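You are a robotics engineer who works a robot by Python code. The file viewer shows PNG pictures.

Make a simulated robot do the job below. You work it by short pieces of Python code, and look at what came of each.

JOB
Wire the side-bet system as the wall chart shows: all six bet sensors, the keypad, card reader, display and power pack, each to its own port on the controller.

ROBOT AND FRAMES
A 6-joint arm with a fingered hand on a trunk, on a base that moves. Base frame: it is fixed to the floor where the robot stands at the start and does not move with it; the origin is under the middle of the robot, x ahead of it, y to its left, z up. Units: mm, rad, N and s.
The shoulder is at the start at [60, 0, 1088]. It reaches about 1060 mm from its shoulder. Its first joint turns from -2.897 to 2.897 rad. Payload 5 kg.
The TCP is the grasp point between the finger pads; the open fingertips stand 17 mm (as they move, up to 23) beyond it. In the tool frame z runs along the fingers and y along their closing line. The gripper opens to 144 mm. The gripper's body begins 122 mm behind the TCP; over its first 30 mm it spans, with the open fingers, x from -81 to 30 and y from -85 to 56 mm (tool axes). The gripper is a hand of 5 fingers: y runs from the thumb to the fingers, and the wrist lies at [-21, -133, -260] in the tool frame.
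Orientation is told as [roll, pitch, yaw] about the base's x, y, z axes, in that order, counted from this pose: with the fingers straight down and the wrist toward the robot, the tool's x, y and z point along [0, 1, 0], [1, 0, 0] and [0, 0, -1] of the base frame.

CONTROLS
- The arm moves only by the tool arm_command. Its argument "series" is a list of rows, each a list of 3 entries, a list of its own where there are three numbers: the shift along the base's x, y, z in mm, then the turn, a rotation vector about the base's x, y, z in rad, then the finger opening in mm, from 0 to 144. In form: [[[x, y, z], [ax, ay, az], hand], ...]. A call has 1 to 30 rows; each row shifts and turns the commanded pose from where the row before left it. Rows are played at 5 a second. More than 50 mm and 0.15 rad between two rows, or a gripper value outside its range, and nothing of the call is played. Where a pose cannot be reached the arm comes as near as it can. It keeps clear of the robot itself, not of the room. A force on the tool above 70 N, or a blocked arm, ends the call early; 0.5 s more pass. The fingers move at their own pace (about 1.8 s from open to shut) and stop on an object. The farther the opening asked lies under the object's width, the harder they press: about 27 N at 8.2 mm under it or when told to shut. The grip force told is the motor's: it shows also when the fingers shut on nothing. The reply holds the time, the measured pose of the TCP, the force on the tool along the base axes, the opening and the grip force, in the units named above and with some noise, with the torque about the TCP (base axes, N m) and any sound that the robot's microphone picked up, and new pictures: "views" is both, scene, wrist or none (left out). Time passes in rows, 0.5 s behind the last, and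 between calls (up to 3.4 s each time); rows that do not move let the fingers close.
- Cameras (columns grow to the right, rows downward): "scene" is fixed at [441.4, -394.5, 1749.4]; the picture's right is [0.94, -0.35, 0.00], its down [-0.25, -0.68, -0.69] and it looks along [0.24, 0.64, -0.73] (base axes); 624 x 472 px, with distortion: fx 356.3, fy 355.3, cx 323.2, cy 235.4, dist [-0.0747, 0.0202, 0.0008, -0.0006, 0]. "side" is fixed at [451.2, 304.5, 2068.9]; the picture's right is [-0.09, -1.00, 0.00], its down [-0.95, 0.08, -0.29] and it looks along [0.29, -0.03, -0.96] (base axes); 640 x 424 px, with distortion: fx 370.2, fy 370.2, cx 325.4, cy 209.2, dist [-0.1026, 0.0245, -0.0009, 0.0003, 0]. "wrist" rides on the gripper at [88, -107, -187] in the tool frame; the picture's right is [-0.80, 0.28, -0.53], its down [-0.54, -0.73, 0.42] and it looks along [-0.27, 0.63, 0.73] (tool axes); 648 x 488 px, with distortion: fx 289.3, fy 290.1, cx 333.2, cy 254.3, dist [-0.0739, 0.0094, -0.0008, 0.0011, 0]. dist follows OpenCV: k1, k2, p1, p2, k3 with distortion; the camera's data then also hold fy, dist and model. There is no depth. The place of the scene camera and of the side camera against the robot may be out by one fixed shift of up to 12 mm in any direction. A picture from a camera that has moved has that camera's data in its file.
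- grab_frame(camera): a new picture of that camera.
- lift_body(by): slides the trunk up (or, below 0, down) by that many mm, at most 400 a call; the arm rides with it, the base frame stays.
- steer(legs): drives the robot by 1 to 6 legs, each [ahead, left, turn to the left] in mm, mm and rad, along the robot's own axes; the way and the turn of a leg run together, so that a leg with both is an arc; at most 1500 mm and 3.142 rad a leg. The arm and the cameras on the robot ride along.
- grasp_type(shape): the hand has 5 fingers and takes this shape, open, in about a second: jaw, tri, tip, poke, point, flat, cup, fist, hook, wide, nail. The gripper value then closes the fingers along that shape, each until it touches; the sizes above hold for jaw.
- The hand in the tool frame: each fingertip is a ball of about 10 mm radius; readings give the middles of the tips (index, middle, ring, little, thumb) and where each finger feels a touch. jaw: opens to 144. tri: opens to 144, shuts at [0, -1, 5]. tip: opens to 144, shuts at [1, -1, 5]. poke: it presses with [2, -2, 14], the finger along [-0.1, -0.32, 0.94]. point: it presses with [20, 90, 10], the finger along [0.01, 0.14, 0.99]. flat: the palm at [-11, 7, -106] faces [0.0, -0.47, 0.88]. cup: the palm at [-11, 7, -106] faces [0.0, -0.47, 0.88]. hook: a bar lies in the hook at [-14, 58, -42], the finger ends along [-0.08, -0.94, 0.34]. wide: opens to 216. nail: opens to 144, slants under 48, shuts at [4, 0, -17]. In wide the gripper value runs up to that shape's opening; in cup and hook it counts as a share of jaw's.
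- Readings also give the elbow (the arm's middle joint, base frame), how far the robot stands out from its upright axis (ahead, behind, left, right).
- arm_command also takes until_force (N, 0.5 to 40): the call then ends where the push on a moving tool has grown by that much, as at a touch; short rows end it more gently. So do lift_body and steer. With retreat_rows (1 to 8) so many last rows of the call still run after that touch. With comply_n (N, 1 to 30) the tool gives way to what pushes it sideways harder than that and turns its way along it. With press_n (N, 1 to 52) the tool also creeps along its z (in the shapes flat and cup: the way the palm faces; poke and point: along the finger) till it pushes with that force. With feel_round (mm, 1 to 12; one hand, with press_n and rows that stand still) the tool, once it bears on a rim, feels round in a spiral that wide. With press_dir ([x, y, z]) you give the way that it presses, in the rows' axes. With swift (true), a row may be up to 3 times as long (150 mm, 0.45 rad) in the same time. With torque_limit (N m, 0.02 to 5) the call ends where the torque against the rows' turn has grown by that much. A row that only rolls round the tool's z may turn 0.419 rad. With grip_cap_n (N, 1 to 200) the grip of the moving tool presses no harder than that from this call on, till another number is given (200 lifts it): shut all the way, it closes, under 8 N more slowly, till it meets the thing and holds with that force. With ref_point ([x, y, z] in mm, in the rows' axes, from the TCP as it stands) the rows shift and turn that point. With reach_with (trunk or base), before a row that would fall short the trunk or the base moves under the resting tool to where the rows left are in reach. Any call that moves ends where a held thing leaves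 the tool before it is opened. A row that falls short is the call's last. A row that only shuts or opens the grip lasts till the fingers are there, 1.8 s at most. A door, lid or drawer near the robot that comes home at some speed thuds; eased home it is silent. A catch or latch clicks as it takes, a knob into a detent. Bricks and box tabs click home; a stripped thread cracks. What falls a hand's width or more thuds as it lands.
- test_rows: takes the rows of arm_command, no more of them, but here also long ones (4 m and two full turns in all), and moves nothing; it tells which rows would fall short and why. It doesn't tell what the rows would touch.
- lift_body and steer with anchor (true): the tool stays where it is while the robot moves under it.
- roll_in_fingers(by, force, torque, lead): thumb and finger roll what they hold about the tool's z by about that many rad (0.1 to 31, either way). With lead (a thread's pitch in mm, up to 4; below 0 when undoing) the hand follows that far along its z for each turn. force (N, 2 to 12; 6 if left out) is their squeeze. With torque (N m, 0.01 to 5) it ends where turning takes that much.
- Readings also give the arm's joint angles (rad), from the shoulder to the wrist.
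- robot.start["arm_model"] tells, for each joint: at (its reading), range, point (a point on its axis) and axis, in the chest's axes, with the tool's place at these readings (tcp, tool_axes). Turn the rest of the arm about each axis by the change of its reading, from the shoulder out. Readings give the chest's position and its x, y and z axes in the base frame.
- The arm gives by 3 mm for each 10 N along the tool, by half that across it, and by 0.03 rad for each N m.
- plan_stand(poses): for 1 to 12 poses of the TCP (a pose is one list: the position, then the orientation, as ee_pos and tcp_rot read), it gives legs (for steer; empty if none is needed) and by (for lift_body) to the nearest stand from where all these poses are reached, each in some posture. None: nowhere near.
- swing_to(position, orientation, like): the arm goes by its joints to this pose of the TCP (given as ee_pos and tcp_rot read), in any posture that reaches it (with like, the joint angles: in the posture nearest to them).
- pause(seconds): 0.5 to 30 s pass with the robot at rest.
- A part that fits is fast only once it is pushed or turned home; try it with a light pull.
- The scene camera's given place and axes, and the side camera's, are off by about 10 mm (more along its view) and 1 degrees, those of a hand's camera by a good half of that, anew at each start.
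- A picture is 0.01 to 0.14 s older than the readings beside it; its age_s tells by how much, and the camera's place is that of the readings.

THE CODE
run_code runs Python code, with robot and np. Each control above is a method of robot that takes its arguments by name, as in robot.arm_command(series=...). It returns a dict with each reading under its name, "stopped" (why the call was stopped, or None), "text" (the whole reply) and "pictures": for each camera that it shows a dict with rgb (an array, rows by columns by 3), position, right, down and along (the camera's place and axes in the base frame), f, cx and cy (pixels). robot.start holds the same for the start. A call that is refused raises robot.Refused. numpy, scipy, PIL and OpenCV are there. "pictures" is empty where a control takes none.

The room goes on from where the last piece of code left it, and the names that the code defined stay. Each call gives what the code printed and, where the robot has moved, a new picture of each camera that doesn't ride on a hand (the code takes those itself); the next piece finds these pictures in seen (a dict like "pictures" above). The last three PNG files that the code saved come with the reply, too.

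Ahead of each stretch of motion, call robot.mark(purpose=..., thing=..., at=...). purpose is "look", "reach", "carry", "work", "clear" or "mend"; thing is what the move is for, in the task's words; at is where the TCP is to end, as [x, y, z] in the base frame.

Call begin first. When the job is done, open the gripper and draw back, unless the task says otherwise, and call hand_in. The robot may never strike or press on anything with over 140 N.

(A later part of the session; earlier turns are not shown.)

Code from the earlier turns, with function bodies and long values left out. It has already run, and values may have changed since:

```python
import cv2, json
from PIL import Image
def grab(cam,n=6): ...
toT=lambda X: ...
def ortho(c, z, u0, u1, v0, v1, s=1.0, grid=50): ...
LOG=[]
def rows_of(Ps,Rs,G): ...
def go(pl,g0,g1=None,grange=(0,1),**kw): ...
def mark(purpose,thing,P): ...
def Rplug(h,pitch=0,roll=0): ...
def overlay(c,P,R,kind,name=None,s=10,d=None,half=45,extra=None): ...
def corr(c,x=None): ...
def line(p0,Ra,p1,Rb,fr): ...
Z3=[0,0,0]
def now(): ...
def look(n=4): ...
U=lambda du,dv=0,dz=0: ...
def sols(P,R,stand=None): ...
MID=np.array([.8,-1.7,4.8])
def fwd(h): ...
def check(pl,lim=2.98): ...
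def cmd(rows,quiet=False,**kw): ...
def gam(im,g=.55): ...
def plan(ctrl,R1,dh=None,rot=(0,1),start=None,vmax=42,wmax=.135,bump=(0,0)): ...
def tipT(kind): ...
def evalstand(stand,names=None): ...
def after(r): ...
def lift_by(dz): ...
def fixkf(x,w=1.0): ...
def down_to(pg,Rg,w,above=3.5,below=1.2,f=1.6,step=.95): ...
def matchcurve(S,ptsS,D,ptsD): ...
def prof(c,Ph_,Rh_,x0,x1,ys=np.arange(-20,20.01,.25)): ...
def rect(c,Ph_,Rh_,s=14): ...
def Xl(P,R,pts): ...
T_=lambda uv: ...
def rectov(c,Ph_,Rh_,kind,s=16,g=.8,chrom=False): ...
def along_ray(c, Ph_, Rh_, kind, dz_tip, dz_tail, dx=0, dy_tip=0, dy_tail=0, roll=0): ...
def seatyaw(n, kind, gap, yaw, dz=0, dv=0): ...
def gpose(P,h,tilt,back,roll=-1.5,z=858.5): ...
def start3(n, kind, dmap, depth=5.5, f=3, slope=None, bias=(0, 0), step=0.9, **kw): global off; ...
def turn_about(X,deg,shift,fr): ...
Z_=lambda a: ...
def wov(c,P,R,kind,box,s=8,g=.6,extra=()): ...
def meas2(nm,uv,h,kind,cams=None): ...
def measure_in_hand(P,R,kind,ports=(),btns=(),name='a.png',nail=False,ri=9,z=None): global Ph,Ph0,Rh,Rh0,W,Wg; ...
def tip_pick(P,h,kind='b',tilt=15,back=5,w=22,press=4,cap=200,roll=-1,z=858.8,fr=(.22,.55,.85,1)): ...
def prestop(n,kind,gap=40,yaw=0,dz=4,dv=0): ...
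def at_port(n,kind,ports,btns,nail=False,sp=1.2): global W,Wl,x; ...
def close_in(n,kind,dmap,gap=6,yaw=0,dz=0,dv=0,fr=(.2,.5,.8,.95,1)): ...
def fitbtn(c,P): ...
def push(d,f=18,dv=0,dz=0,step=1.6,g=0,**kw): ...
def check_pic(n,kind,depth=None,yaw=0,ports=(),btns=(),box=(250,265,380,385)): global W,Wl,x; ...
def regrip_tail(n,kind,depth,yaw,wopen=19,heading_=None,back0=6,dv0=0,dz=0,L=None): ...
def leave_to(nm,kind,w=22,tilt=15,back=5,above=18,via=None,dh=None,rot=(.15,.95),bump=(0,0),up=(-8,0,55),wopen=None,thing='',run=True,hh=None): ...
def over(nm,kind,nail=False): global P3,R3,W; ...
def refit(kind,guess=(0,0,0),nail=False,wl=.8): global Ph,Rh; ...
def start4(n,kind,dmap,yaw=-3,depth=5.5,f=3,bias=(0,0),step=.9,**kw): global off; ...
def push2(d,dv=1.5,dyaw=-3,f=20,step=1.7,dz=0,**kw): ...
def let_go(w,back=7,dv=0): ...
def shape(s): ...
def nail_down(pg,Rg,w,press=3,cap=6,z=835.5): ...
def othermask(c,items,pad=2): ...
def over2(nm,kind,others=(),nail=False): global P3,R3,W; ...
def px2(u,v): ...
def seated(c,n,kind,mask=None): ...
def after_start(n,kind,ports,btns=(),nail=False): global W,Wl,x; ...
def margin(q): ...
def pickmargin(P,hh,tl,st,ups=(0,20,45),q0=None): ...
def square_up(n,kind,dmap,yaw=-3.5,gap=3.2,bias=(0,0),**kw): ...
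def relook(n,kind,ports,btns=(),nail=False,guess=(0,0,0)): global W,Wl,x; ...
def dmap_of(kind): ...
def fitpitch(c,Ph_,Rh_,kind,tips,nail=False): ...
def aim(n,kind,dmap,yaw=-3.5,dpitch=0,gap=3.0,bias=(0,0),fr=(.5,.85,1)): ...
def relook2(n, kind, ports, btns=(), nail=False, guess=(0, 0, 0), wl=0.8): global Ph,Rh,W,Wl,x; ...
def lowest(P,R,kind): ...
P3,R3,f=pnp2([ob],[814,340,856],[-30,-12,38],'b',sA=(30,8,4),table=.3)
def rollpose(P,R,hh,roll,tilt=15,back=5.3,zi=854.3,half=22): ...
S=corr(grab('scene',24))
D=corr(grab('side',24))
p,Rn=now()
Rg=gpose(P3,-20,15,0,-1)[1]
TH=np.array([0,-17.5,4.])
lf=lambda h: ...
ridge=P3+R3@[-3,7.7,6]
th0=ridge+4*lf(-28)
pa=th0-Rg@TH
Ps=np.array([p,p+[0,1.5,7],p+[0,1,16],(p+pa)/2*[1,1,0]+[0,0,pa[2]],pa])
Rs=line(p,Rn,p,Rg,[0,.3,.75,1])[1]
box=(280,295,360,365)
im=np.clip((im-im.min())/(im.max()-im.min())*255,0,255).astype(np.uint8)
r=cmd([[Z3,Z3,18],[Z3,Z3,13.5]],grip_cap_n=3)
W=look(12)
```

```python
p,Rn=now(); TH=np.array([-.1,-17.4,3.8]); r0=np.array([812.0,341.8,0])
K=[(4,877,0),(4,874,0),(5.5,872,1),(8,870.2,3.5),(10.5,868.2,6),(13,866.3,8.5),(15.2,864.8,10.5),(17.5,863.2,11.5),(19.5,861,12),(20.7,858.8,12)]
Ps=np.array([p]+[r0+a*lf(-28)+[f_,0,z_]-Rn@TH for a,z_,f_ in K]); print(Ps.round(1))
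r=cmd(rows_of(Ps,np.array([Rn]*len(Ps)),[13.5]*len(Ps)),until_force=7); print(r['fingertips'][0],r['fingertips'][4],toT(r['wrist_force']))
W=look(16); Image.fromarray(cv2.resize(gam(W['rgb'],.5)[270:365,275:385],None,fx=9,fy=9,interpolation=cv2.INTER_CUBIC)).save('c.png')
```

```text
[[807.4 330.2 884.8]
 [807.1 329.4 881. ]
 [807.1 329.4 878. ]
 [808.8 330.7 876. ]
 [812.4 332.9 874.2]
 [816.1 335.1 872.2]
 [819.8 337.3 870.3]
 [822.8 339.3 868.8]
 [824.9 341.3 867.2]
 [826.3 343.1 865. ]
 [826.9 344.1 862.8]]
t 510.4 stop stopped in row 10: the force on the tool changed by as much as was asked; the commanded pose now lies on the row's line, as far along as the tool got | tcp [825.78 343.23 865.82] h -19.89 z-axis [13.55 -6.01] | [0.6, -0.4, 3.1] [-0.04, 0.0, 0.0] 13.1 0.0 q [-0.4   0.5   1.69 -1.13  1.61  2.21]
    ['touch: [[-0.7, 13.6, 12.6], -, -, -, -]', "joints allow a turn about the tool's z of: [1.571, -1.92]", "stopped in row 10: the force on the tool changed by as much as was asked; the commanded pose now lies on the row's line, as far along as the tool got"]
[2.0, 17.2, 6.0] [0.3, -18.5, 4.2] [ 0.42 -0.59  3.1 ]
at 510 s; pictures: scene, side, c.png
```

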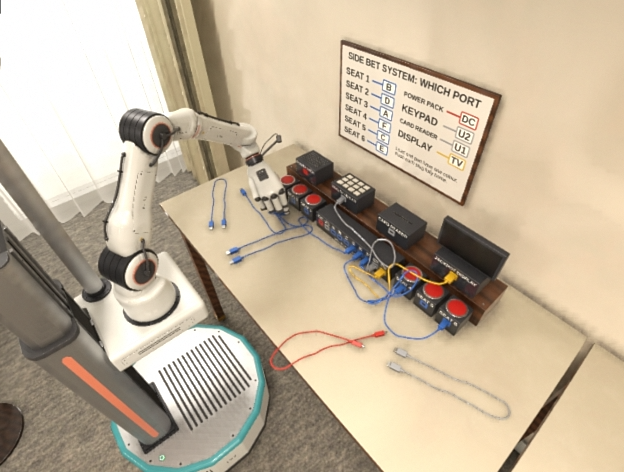

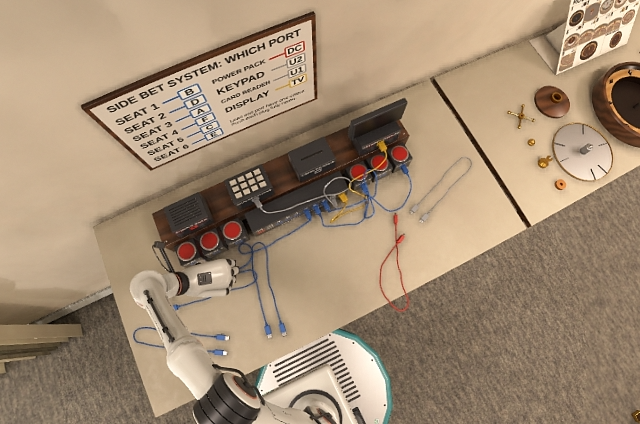

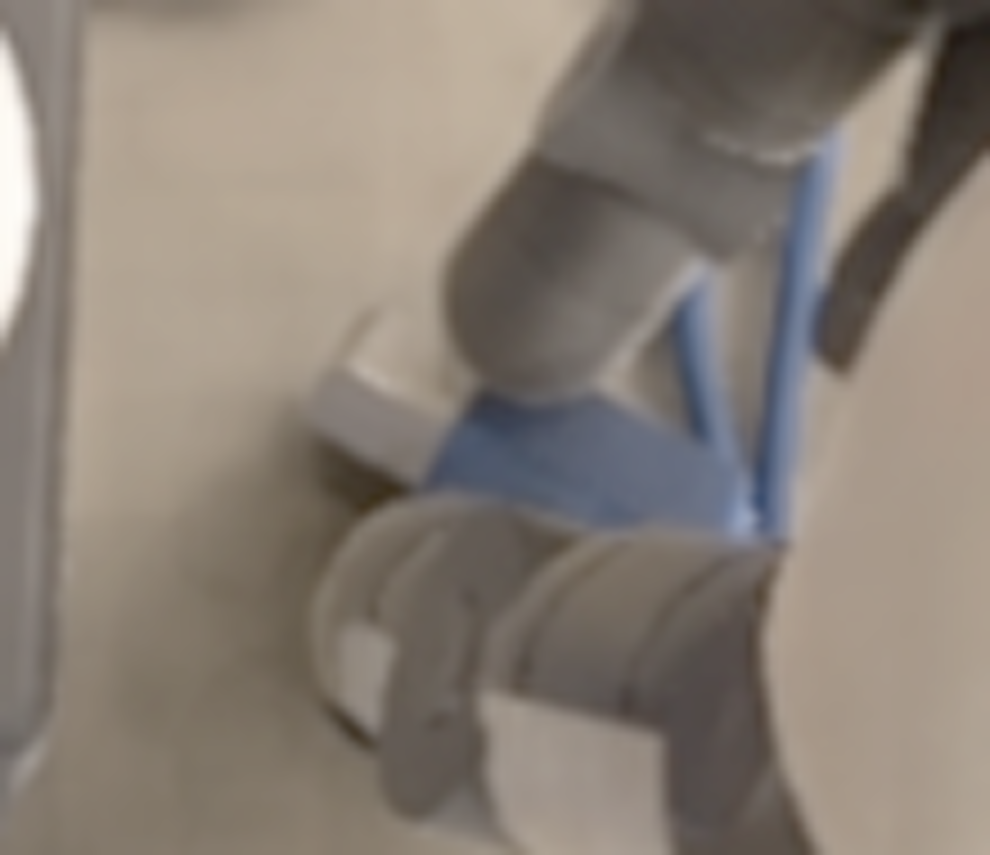

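```python
W=look(30); box=(300,295,370,350)
im=cv2.resize(gam(W['rgb'],.55)[295:350,300:370].astype(np.float32),None,fx=14,fy=14,interpolation=cv2.INTER_CUBIC)
im=np.clip((im-im.min())/(im.max()-im.min())*255,0,255).astype(np.uint8); Image.fromarray(im).save('c.png')
Image.fromarray(wov(W,P3,R3,'b',box,14)).save('a.png')
for rows,kw,r_ in LOG[-1:]: print(r_['text'])
```

```text
time: 510.4
ee_pos: [646.5, 616.9, 866.8]
tcp_rot: [0.261, -0.019, -1.554]
wrist_force: [0.6, -0.4, 3.1]
torque: [-0.04, 0.0, 0.0]
gripper_width: 13.1
grip_force: 0.0
shape: tip
fingertips: [[2.0, 17.2, 6.0], [-12.9, -5.8, -65.9], [-35.2, -10.5, -78.6], [-51.2, -12.5, -87.2], [0.3, -18.5, 4.2]]
touch: [[-0.7, 13.6, 12.6], -, -, -, -]
joint angles: [-0.405, 0.496, 0.0, 1.693, -1.131, 1.613, 2.206]
elbow: [301.2, 504.0, 1320.5]
joints allow a turn about the tool's z of: [1.571, -1.92]
trunk travel left (down, up): [-433.0, 157.0]
robot x, y, heading: [101.0, 340.4, 0.361]
stands out: [703.0, 319.0, 319.0, 319.0]
chest position: [99.1, 341.3, 1024.5]
chest axes: [[0.934, 0.3573, -0.0009], [-0.3573, 0.934, -0.0009], [0.0006, 0.0012, 1.0]]
stopped in row 10: the force on the tool changed by as much as was asked; the commanded pose now lies on the row's line, as far along as the tool got
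at 510 s; pictures: c.png, a.png
```

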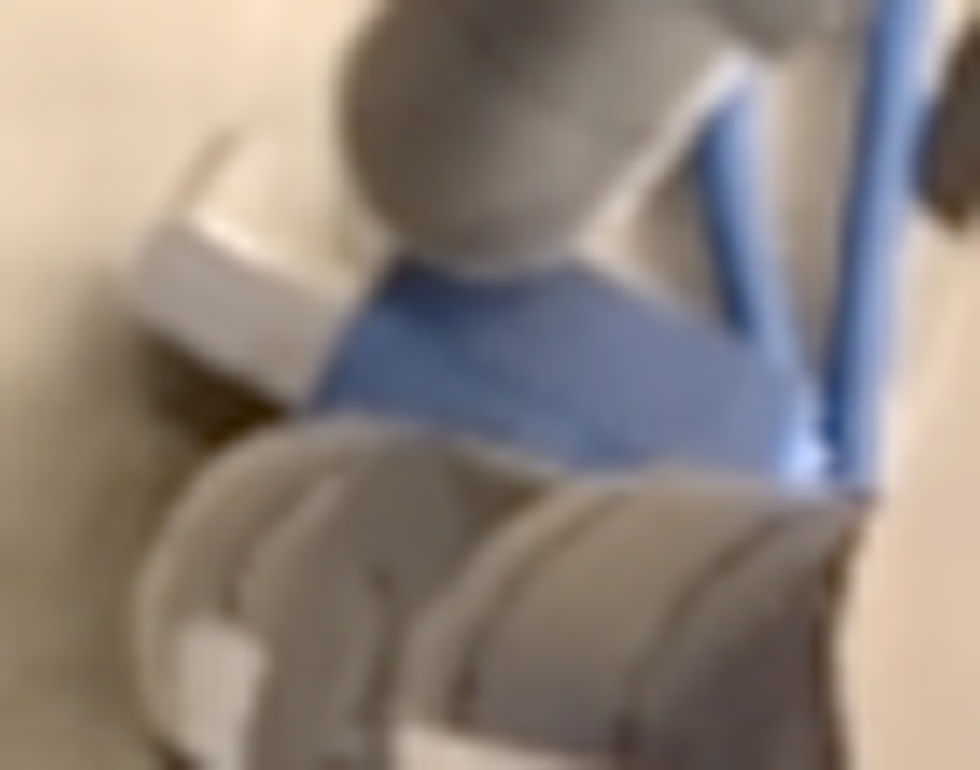

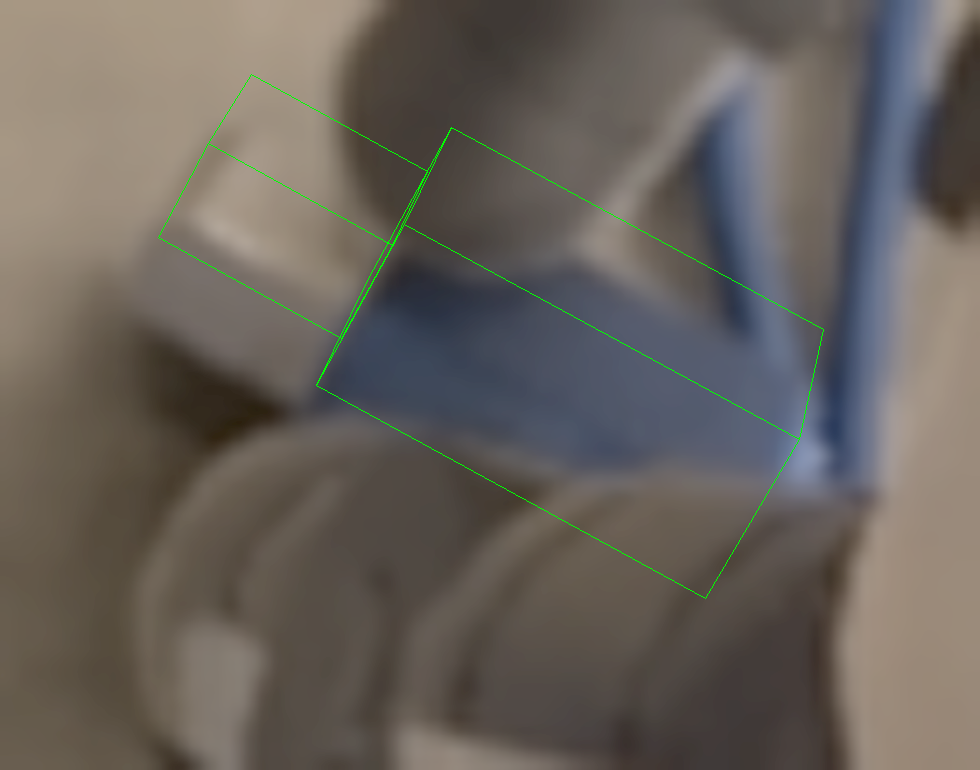

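```python
p,Rn=now(); P3=np.array([814.5,342.3,853.6]); R3=Rplug(-27,-3,29); rd=P3+R3@[-3,7.7,6]; print(rd); r0=rd*[1,1,0]
T0=r0+2*lf(-27)+[0,0,875]-Rn@TH
Ps=np.array([p,p+[-1,-.5,7],p+(T0-p)*[.35,.35,0]+[0,0,14],p+(T0-p)*[.85,.85,0]+[0,0,15.5],T0]); print(Ps.round(1))
r=cmd(rows_of(Ps,np.array([Rn]*5),[13.5]*5))
r=cmd([[U(0,0,-1.2),Z3,13.5]]*6,until_force=1.2); print('thumb z %.1f'%(now()[0]+Rn@TH)[2])
W=look(12); Image.fromarray(wov(W,P3,R3,'b',(280,295,360,365),12)).save('a.png')
```

```text
[813.99 346.86 862.73]
[[825.8 343.2 865.8]
 [824.8 342.7 872.8]
 [819.6 339.5 879.8]
 [810.7 334.3 881.3]
 [808.1 332.7 879. ]]
t 511.5 stop None | tcp [808.08 332.31 879.44] h -19.95 z-axis [13.54 -6.01] | [-0.3, 0.6, 1.0] [-0.03, -0.01, 0.02] 13.2 0.0 q [-0.4   0.43  1.76 -1.13  1.61  2.21]
    ["joints allow a turn about the tool's z of: [1.571, -1.92]"]
t 513.0 stop None | tcp [808.06 332.38 872.15] h -20.00 z-axis [13.5  -6.03] | [0.9, -0.4, -0.4] [0.01, 0.01, -0.01] 13.5 0.1 q [-0.4   0.44  1.76 -1.12  1.6   2.22]
    ["joints allow a turn about the tool's z of: [1.571, -1.92]"]
thumb z 868.1
at 513 s; pictures: scene, side, a.png
```

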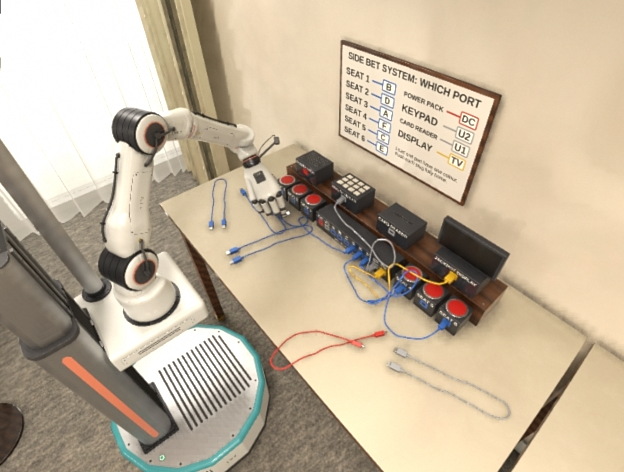

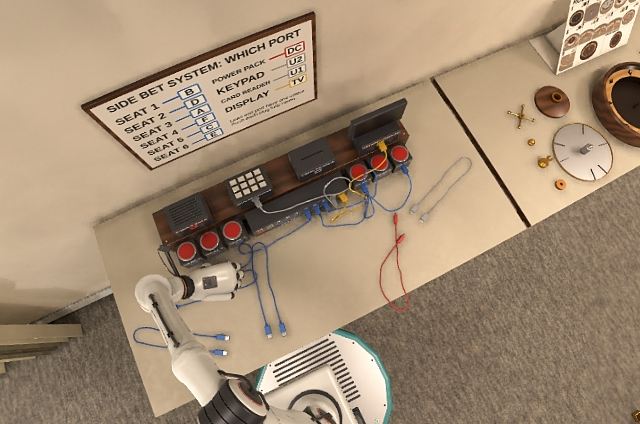

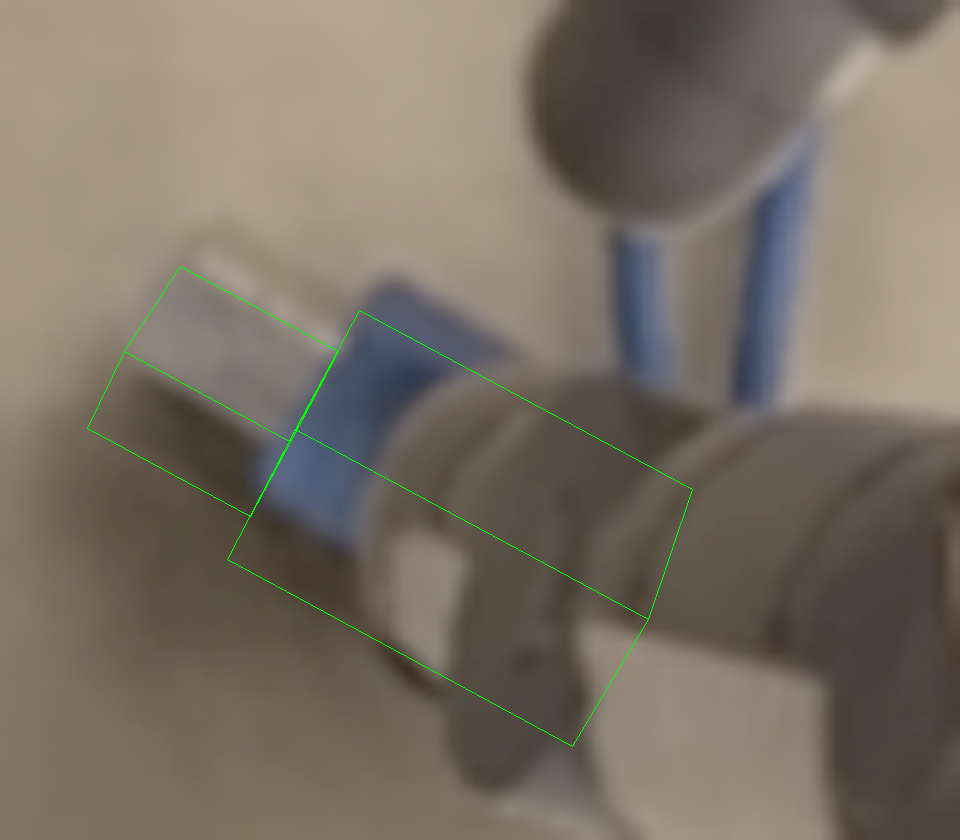

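```python
p,Rn=now(); T0=np.array([811.8,341.3,876.])-Rn@TH
Ps=np.array([p,p+[0,0,5],p+(T0-p)*[.4,.4,0]+[0,0,8.5],p+(T0-p)*[.9,.9,0]+[0,0,9],T0]); print(Ps.round(1))
r=cmd(rows_of(Ps,np.array([Rn]*5),[13.5]*5)+[[U(0,0,-1.1),Z3,13.5]]*7,until_force=1.5); print('thumb',(now()[0]+Rn@TH).round(1),r['fingertips'][4])
P3=np.array([813.1,338.6,854.]); R3=Rplug(-27.7,-3.3,38)
W=look(12); Image.fromarray(wov(W,P3,R3,'b',(280,295,360,365),12)).save('a.png')
```

```text
[[808.1 332.4 872.1]
 [808.1 332.4 877.1]
 [806.8 329.6 880.6]
 [805.3 326.  881.1]
 [805.  325.3 880. ]]
t 515.9 stop stopped in row 11: the force on the tool changed by as much as was asked; the commanded pose now lies on the row's line, as far along as the tool got | tcp [805.4  325.66 874.37] h -20.04 z-axis [13.48 -6.02] | [1.2, -0.2, -0.1] [0.0, 0.01, -0.01] 13.5 0.1 q [-0.39  0.42  1.78 -1.13  1.59  2.22]
    ["joints allow a turn about the tool's z of: [1.571, -1.92]", "stopped in row 11: the force on the tool changed by as much as was asked; the commanded pose now lies on the row's line, as far along as the tool got"]
thumb [812.2 341.6 870.4] [0.3, -18.5, 4.2]
at 516 s; pictures: scene, side, a.png
```

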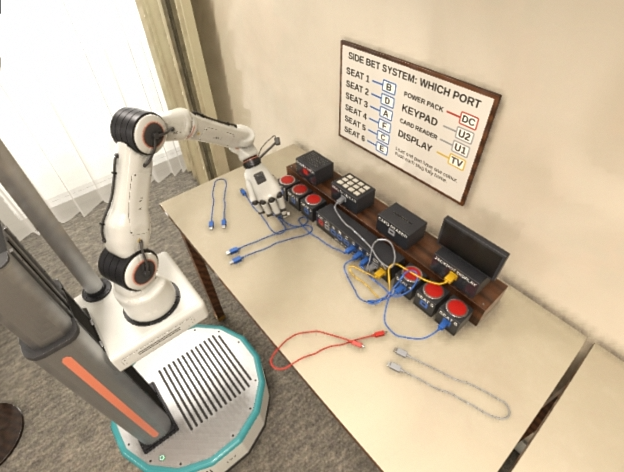

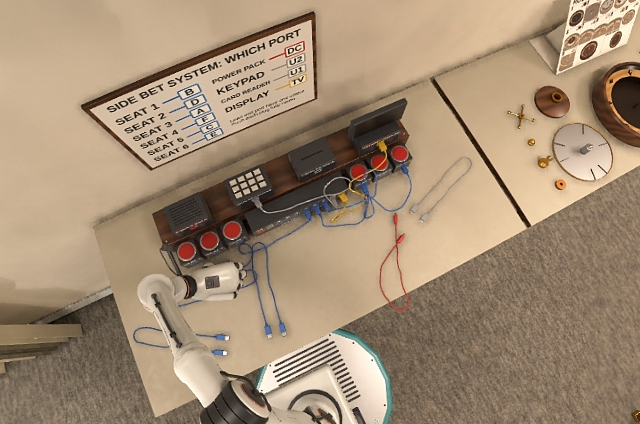

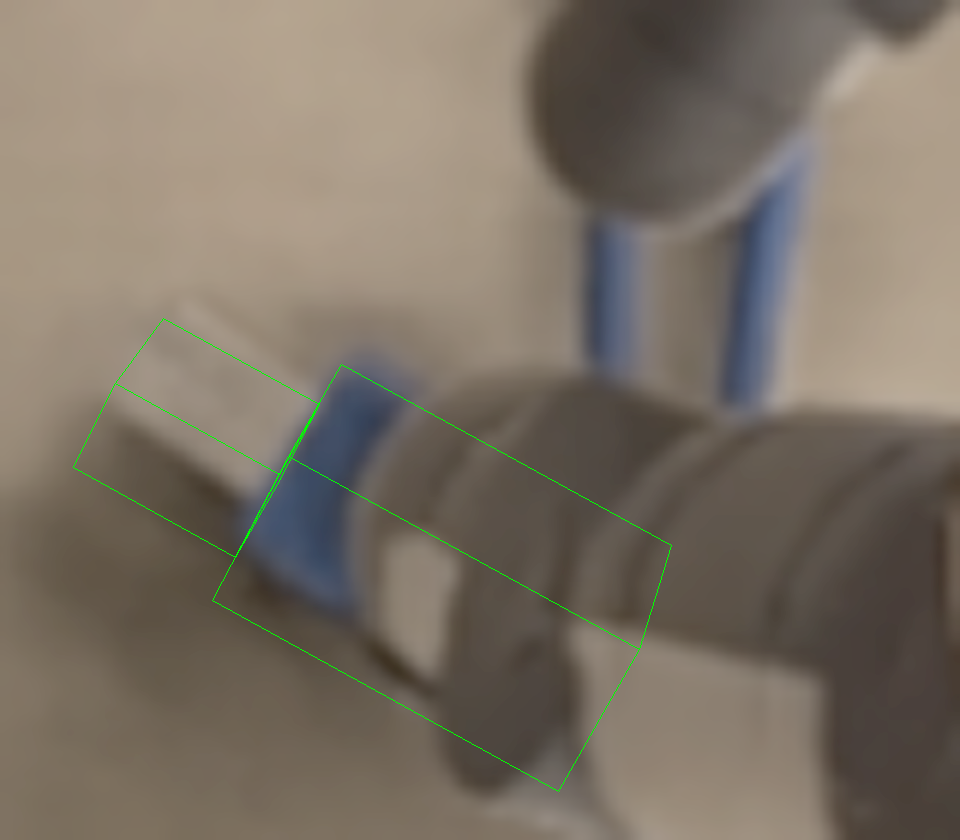

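```python
p,Rn=now(); Rg=gpose(P3,-15,15,0,2)[1]; M_=np.array([816.3,336.3,872.]); pa=M_-Rg@MID
mark('mend','blue plug for Seat 2',pa-[0,0,17])
Ps=np.array([p,p+[1,1,4],p+(pa-p)*[.55,.55,0]+[0,0,5],pa]); Rs=line(p,Rn,p,Rg,[.1,.6,1])[1]
r=cmd(rows_of(Ps,Rs,[13.5,13.5,25,25]),grip_cap_n=4.5)
W=look(16); Image.fromarray(wov(W,P3,R3,'b',(275,285,365,365),11)).save('a.png')
```

```text
t 516.9 stop None | tcp [813.58 334.96 875.78] h -15.01 z-axis [14.85 -1.89] | [-0.2, -0.5, -0.8] [-0.03, -0.04, 0.04] 24.4 0.1 q [-0.38  0.38  1.83 -1.09  1.46  2.21]
    ["joints allow a turn about the tool's z of: [1.745, -1.745]"]
at 517 s; pictures: scene, side, a.png
```

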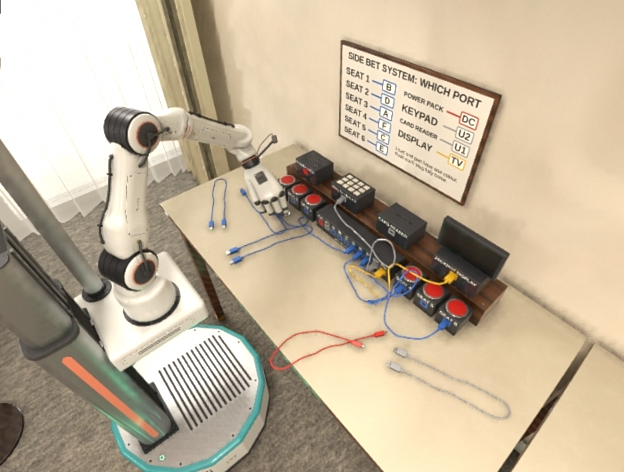

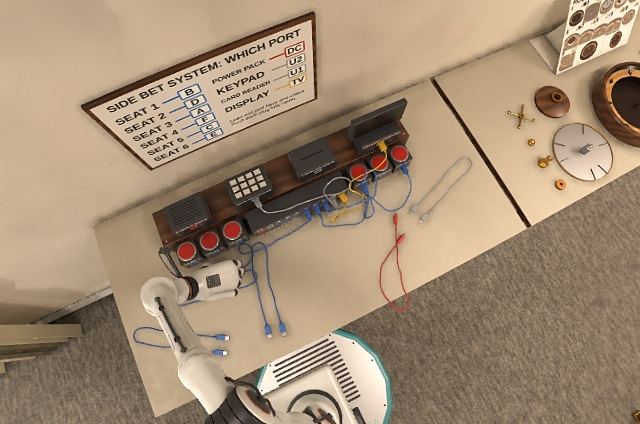

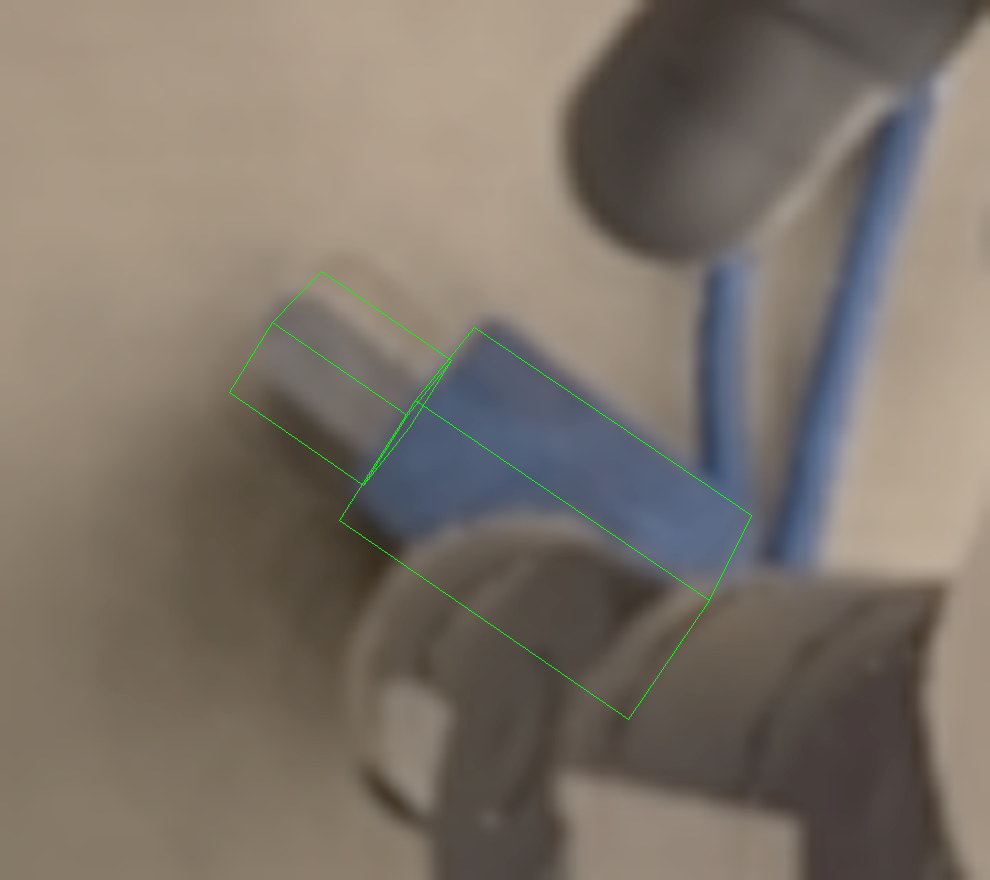

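```python
p,Rn=now(); tg=np.array([p[0]-.6,p[1]-1.3,859.6]); Ps,Rs,_=line(p,Rn,tg,Rn,[.25,.6,.88,1])
r=cmd(rows_of(Ps,Rs,[25]*5),until_force=4)
r=cmd([[Z3,Z3,0]]*2,grip_cap_n=4.5); print(r['fingertips'][0],r['fingertips'][4])
W=look(20); im=cv2.resize(gam(W['rgb'],.55)[285:355,285:365].astype(np.float32),None,fx=12,fy=12,interpolation=cv2.INTER_CUBIC)
im=np.clip((im-im.min())/(im.max()-im.min())*255,0,255).astype(np.uint8); Image.fromarray(im).save('c.png')
```

```text
t 518.2 stop None | tcp [812.72 333.64 859.76] h -15.03 z-axis [14.9  -1.85] | [0.0, -0.4, 0.3] [0.0, 0.0, 0.01] 24.4 0.2 q [-0.38  0.4   1.84 -1.08  1.42  2.24]
    ["joints allow a turn about the tool's z of: [1.745, -1.745]"]
t 519.6 stop None | tcp [812.53 333.62 859.95] h -15.04 z-axis [14.93 -1.83] | [0.5, -0.4, 0.4] [0.01, 0.01, 0.01] 17.0 4.9 q [-0.38  0.4   1.84 -1.08  1.42  2.24]
    ['mean force: [0.11, 0.08, 0.93]', 'touch: [[2.4, 8.0, 6.8], -, -, -, [-1.9, -10.3, 7.1]]', "joints allow a turn about the tool's z of: [1.745, -1.745]"]
[2.0, 15.1, 5.3] [0.2, -20.1, 3.2]
at 520 s; pictures: scene, side, c.png
```

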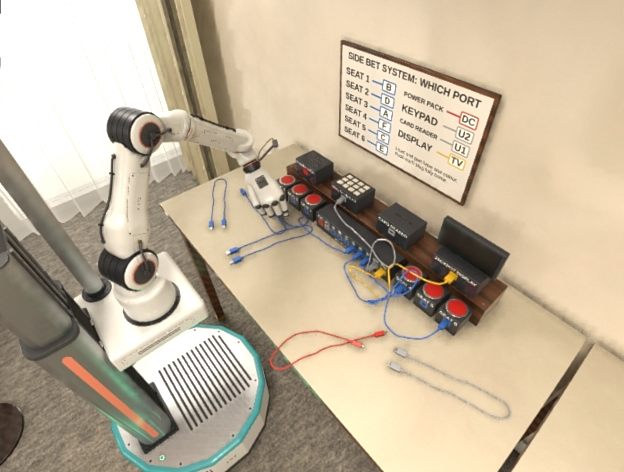

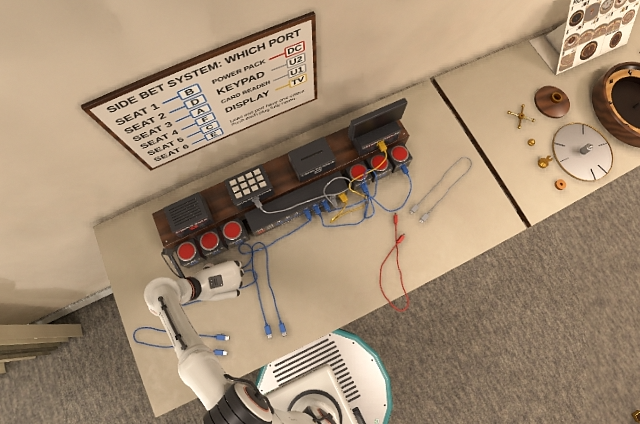

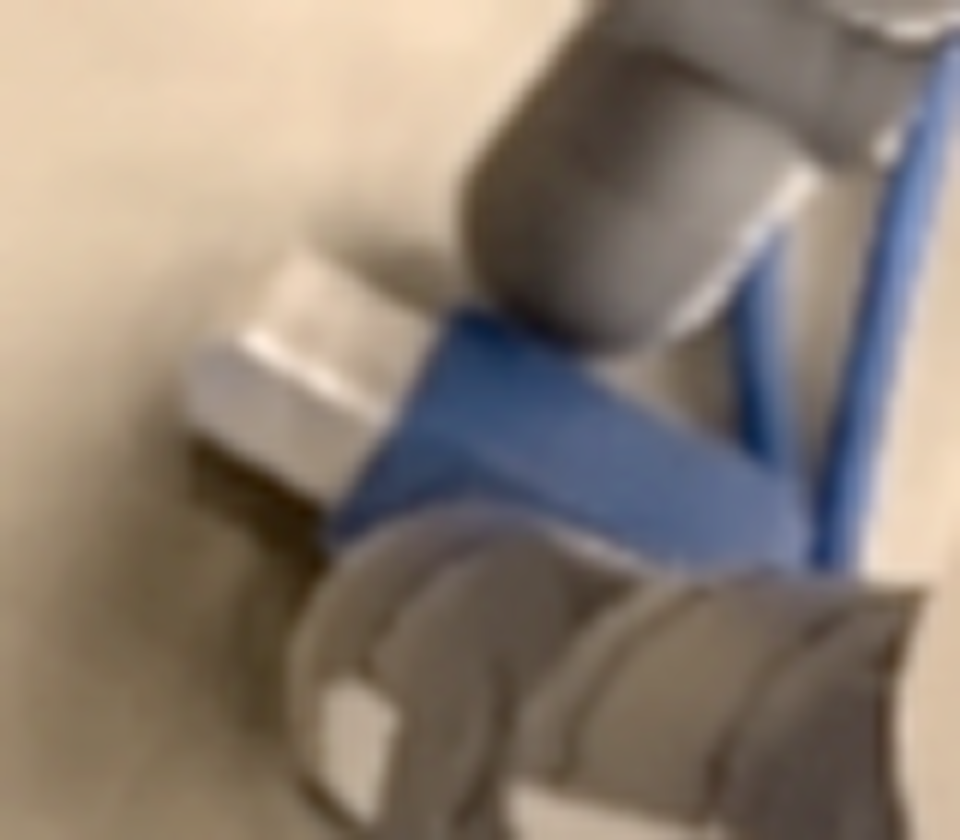

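```python
p,Rn=now(); Rg=gpose(P3,-105,15,0,-13)[1]; tg=np.array([693,326,863.3])
pl=plan([p+[-3,0,32],[760,352,895],[700,335,890],tg],Rg,rot=(.1,.92),vmax=26,wmax=.135)
if check(pl):
    print([q.round(2) for q in sols(*gpose([693,326,850],-120,15,5.3,-1,858.8))])
    mark('mend','blue plug for Seat 2',tg); r=go(pl,0); print(r['fingertips'][0],r['fingertips'][4])
    W=look(12); Image.fromarray(cv2.resize(gam(W['rgb'],.7),None,fx=1.6,fy=1.6,interpolation=cv2.INTER_CUBIC)).save('c.png')
    Image.fromarray(cv2.resize(gam(W['rgb'],.55)[285:355,285:365],None,fx=12,fy=12,interpolation=cv2.INTER_CUBIC)).save('a.png')
```

```text
rows 15 maxerr 0.0 max dq 0.13 qmax [-0.11  0.72  1.84 -0.78  2.51  2.71] qmin [-0.41  0.38  1.36 -1.1   1.42  2.22] end [-0.11  0.71  1.44 -0.78  2.4   2.71]
[]
t 520.8 stop stopped in row 3: the held thing left the tool; the commanded pose is now the measured one | tcp [804.63 335.85 876.29] h -17.58 z-axis [14.9  -2.99] | [-0.1, -0.4, 0.5] [0.0, 0.05, 0.02] 4.9 0.1 q [-0.4   0.38  1.83 -1.09  1.5   2.23]
    ["joints allow a turn about the tool's z of: [1.571, -1.745]", 'stopped in row 3: the held thing left the tool; the commanded pose is now the measured one']
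[2.0, 12.0, 6.3] [-0.3, -13.9, 4.4]
at 521 s; pictures: scene, side, c.png, a.png
```

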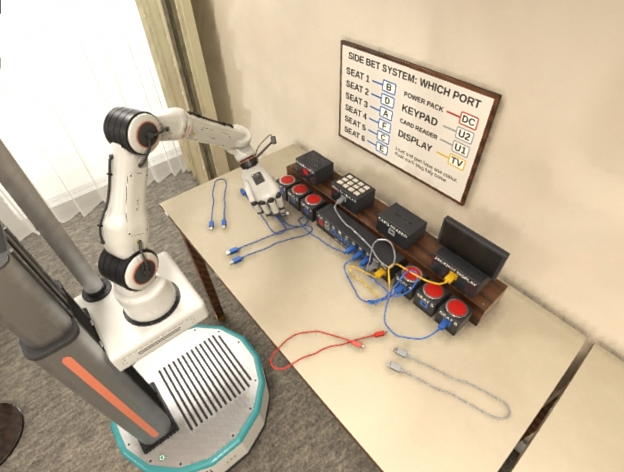

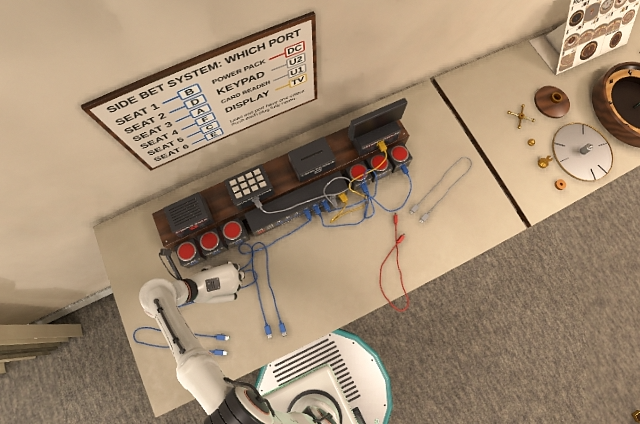

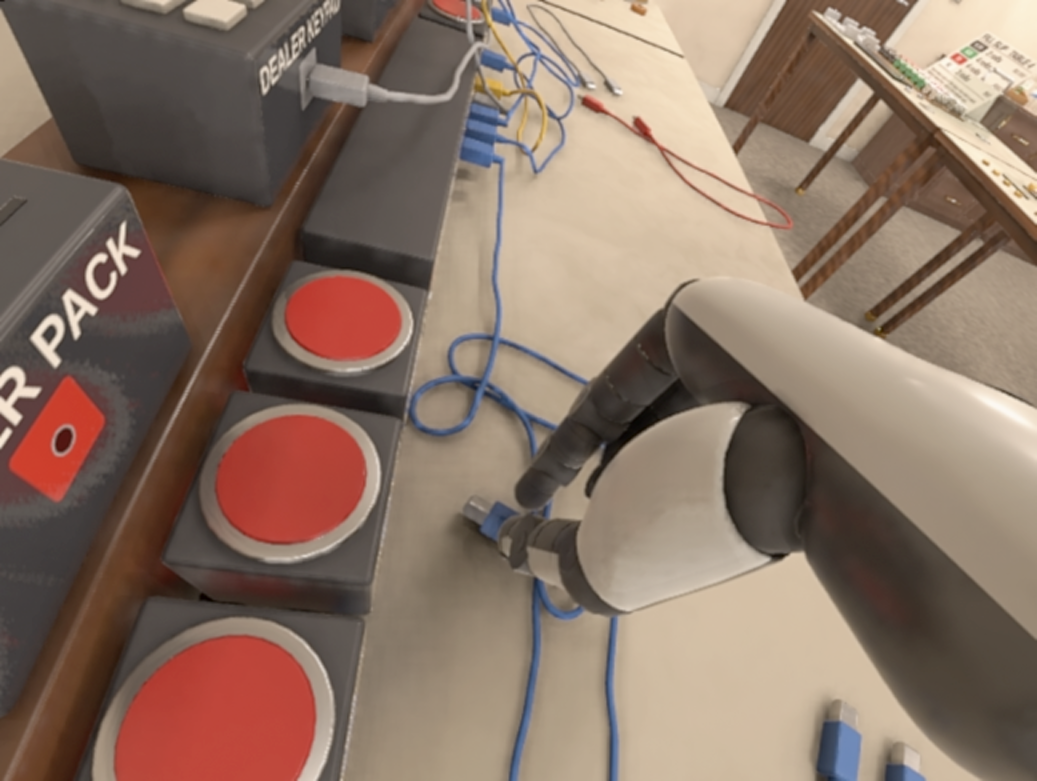

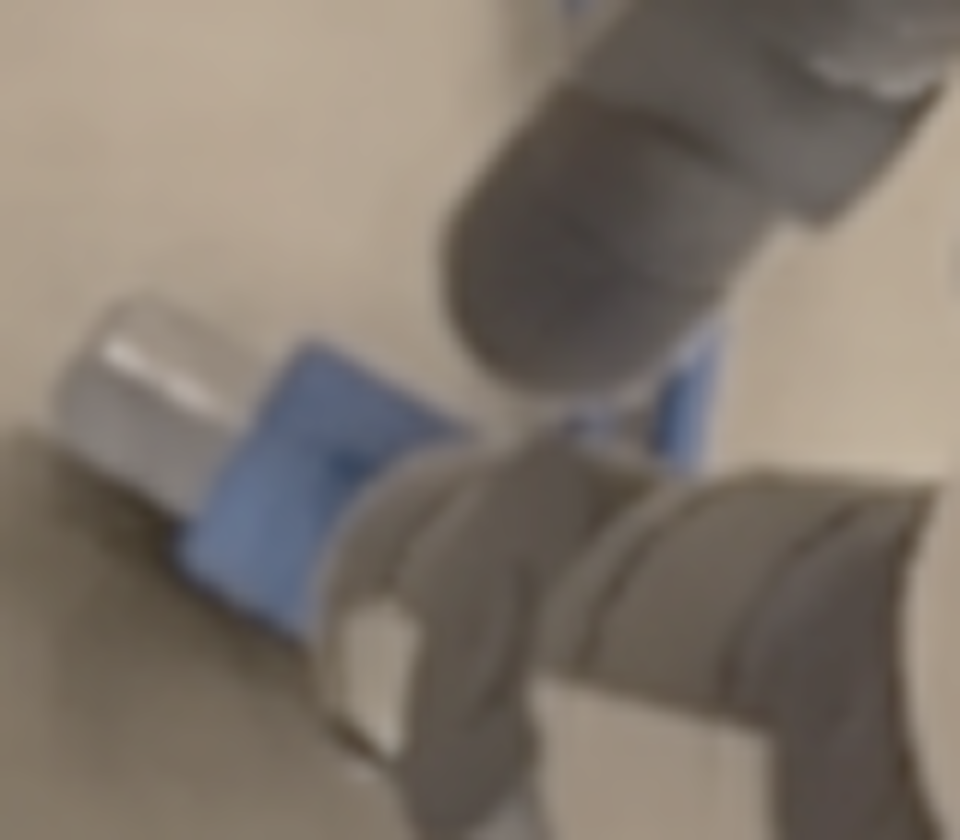

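```python
W=look(24)
Image.fromarray(gam(ortho(W,847,740,880,250,420,6,grid=10),.7)).save('c.png')
box=(280,295,360,365); Image.fromarray(wov(W,P3,R3,'b',box,12)).save('a.png')
```

```text
at 521 s; pictures: c.png, a.png
```

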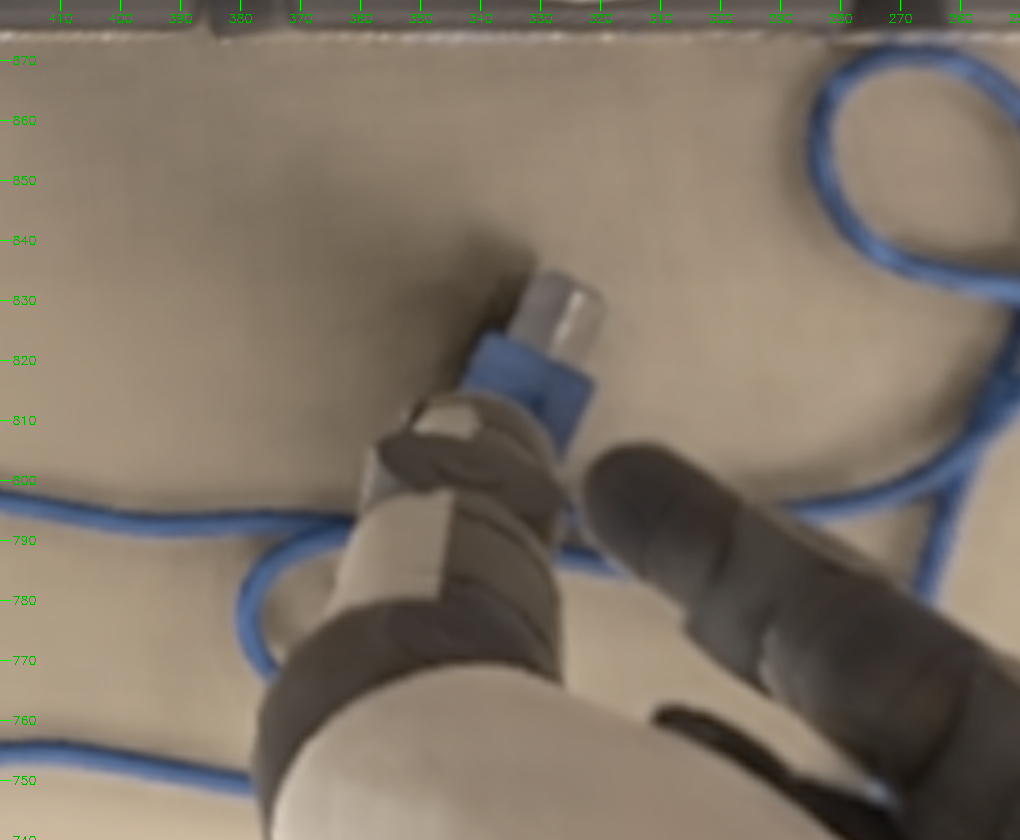

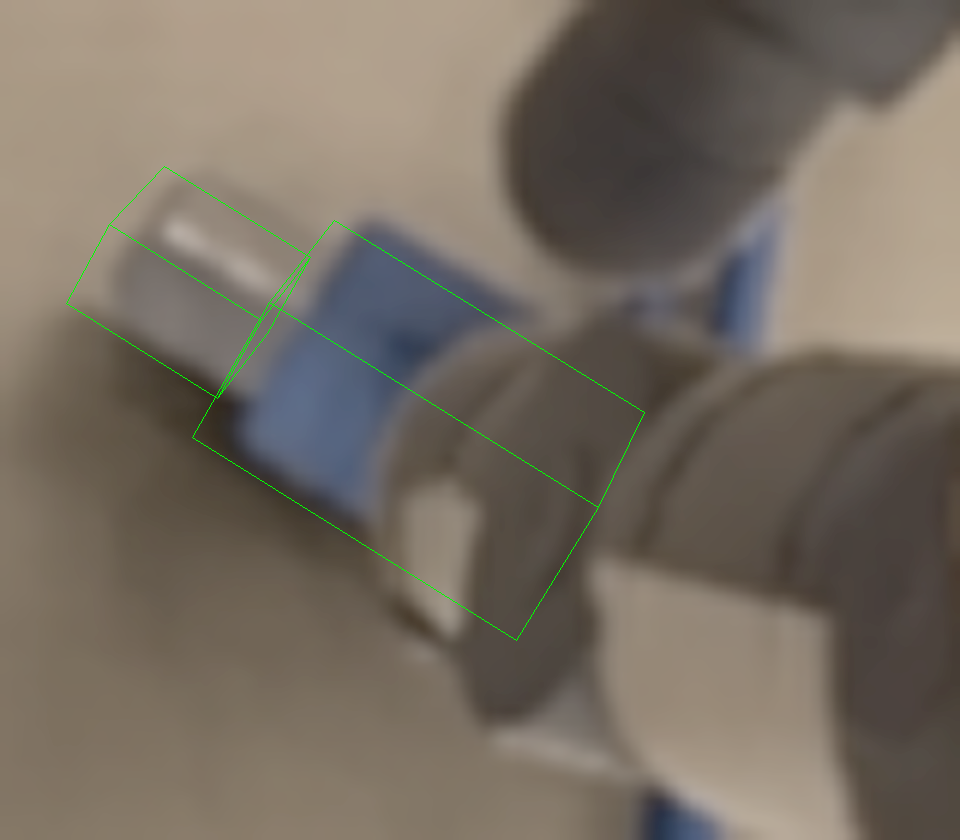

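```python
p,Rn=now(); Pn=np.array([810.3,338.3,850])-2.5*fwd(-27)+1.5*lf(-18); pg,Rg=gpose(Pn,-19,15,0,-1,858.8); mark('mend','blue plug for Seat 2',pg)
Ps,Rs,_=line(p,Rn,pg,Rg,[0,.15,.5,.85,1]); Ps[1:,:2]=p[:2]+(pg[:2]-p[:2])*np.array([0,.8,1,1,1])[:,None]
cmd([[Z3,Z3,25]])
r=cmd(rows_of(Ps[1:],Rs[1:],[25]*5),until_force=4)
r=cmd([[Z3,Z3,25]]*2+[[Z3,Z3,0]]*3,press_n=4,press_dir=[0,0,-1],grip_cap_n=7.5); print(r['fingertips'][0],r['fingertips'][4])
W=look(20); im=cv2.resize(gam(W['rgb'],.55)[285:355,285:365].astype(np.float32),None,fx=12,fy=12,interpolation=cv2.INTER_CUBIC)
im=np.clip((im-im.min())/(im.max()-im.min())*255,0,255).astype(np.uint8); Image.fromarray(im).save('c.png')
```

```text
t 521.5 stop None | tcp [804.52 335.83 876.17] h -17.57 z-axis [14.9  -2.99] | [0.8, 0.1, -0.1] [0.0, 0.01, 0.0] 23.6 0.1 q [-0.4   0.38  1.83 -1.09  1.5   2.23]
    ['mean force: [-0.03, 0.11, -0.03]', "joints allow a turn about the tool's z of: [1.571, -1.745]"]
t 522.7 stop None | tcp [805.82 339.43 858.15] h -18.98 z-axis [13.69 -5.75] | [0.8, 0.1, 4.6] [-0.14, 0.0, 0.03] 24.4 0.0 q [-0.41  0.45  1.79 -1.11  1.55  2.26]
    ["joints allow a turn about the tool's z of: [1.571, -1.92]"]
t 524.5 stop None | tcp [805.41 339.45 858.69] h -18.94 z-axis [13.68 -5.68] | [0.0, -0.3, 4.3] [-0.03, 0.02, -0.04] 13.5 4.6 q [-0.41  0.45  1.79 -1.11  1.55  2.25]
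    ['mean force: [0.03, -0.93, 4.69]', 'touch: [[-0.7, 10.7, 9.9], -, -, -, [-1.9, -9.2, 6.0]]', "joints allow a turn about the tool's z of: [1.571, -1.92]"]
[1.2, 18.5, 6.4] [0.1, -17.2, 3.5]
at 525 s; pictures: scene, side, c.png
```

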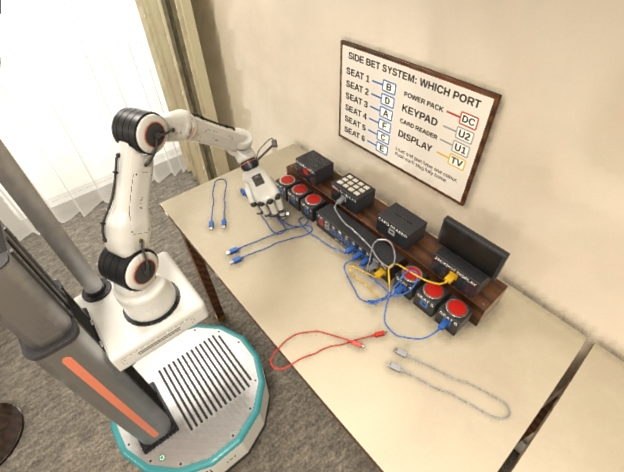

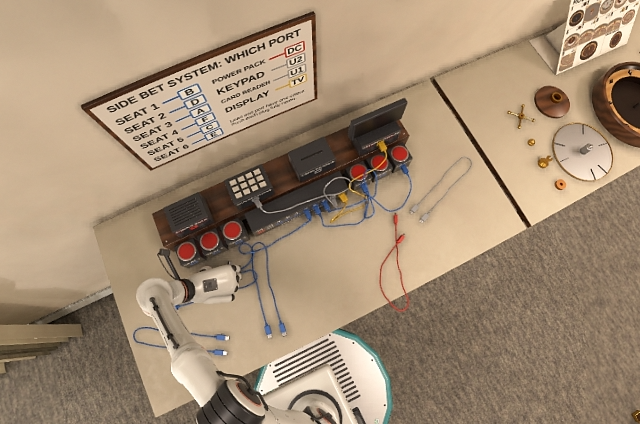

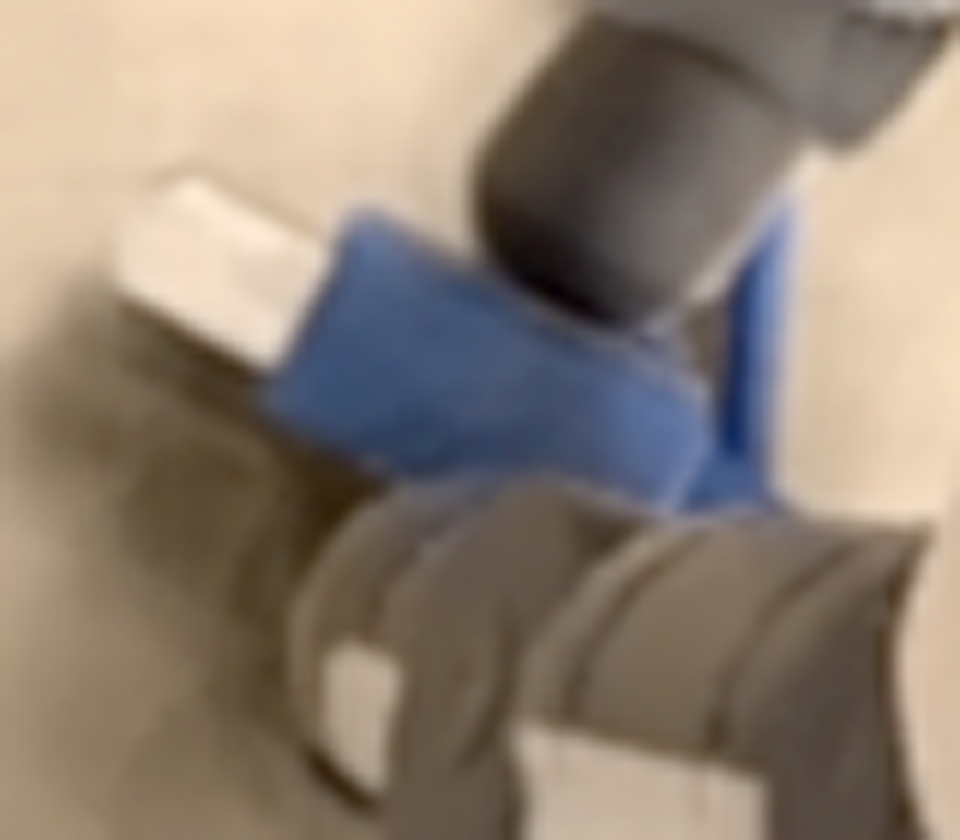

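```python
p,Rn=now(); tg=p+[3,-18,0]; tg[2]=859.6; mark('mend','blue plug for Seat 2',tg)
Ps,Rs,_=line(p,Rn,tg,Rn,[0,.15,.35,.55,.75,.9,1]); Ps[1:,2]=859.6
r=cmd(rows_of(Ps,Rs,[25]*8))
W=look(20); im=cv2.resize(gam(W['rgb'],.55)[285:355,285:365].astype(np.float32),None,fx=12,fy=12,interpolation=cv2.INTER_CUBIC)
im=np.clip((im-im.min())/(im.max()-im.min())*255,0,255).astype(np.uint8); Image.fromarray(im).save('c.png')
Image.fromarray(gam(ortho(W,847,740,880,250,420,6,grid=10),.7)).save('a.png')
```

```text
t 527.0 stop None | tcp [808.39 321.34 859.56] h -18.91 z-axis [13.67 -5.6 ] | [0.2, 0.3, 0.1] [0.03, 0.02, -0.01] 25.2 0.0 q [-0.38  0.44  1.8  -1.12  1.52  2.24]
    ["joints allow a turn about the tool's z of: [1.571, -1.92]"]
at 527 s; pictures: scene, side, c.png, a.png
```

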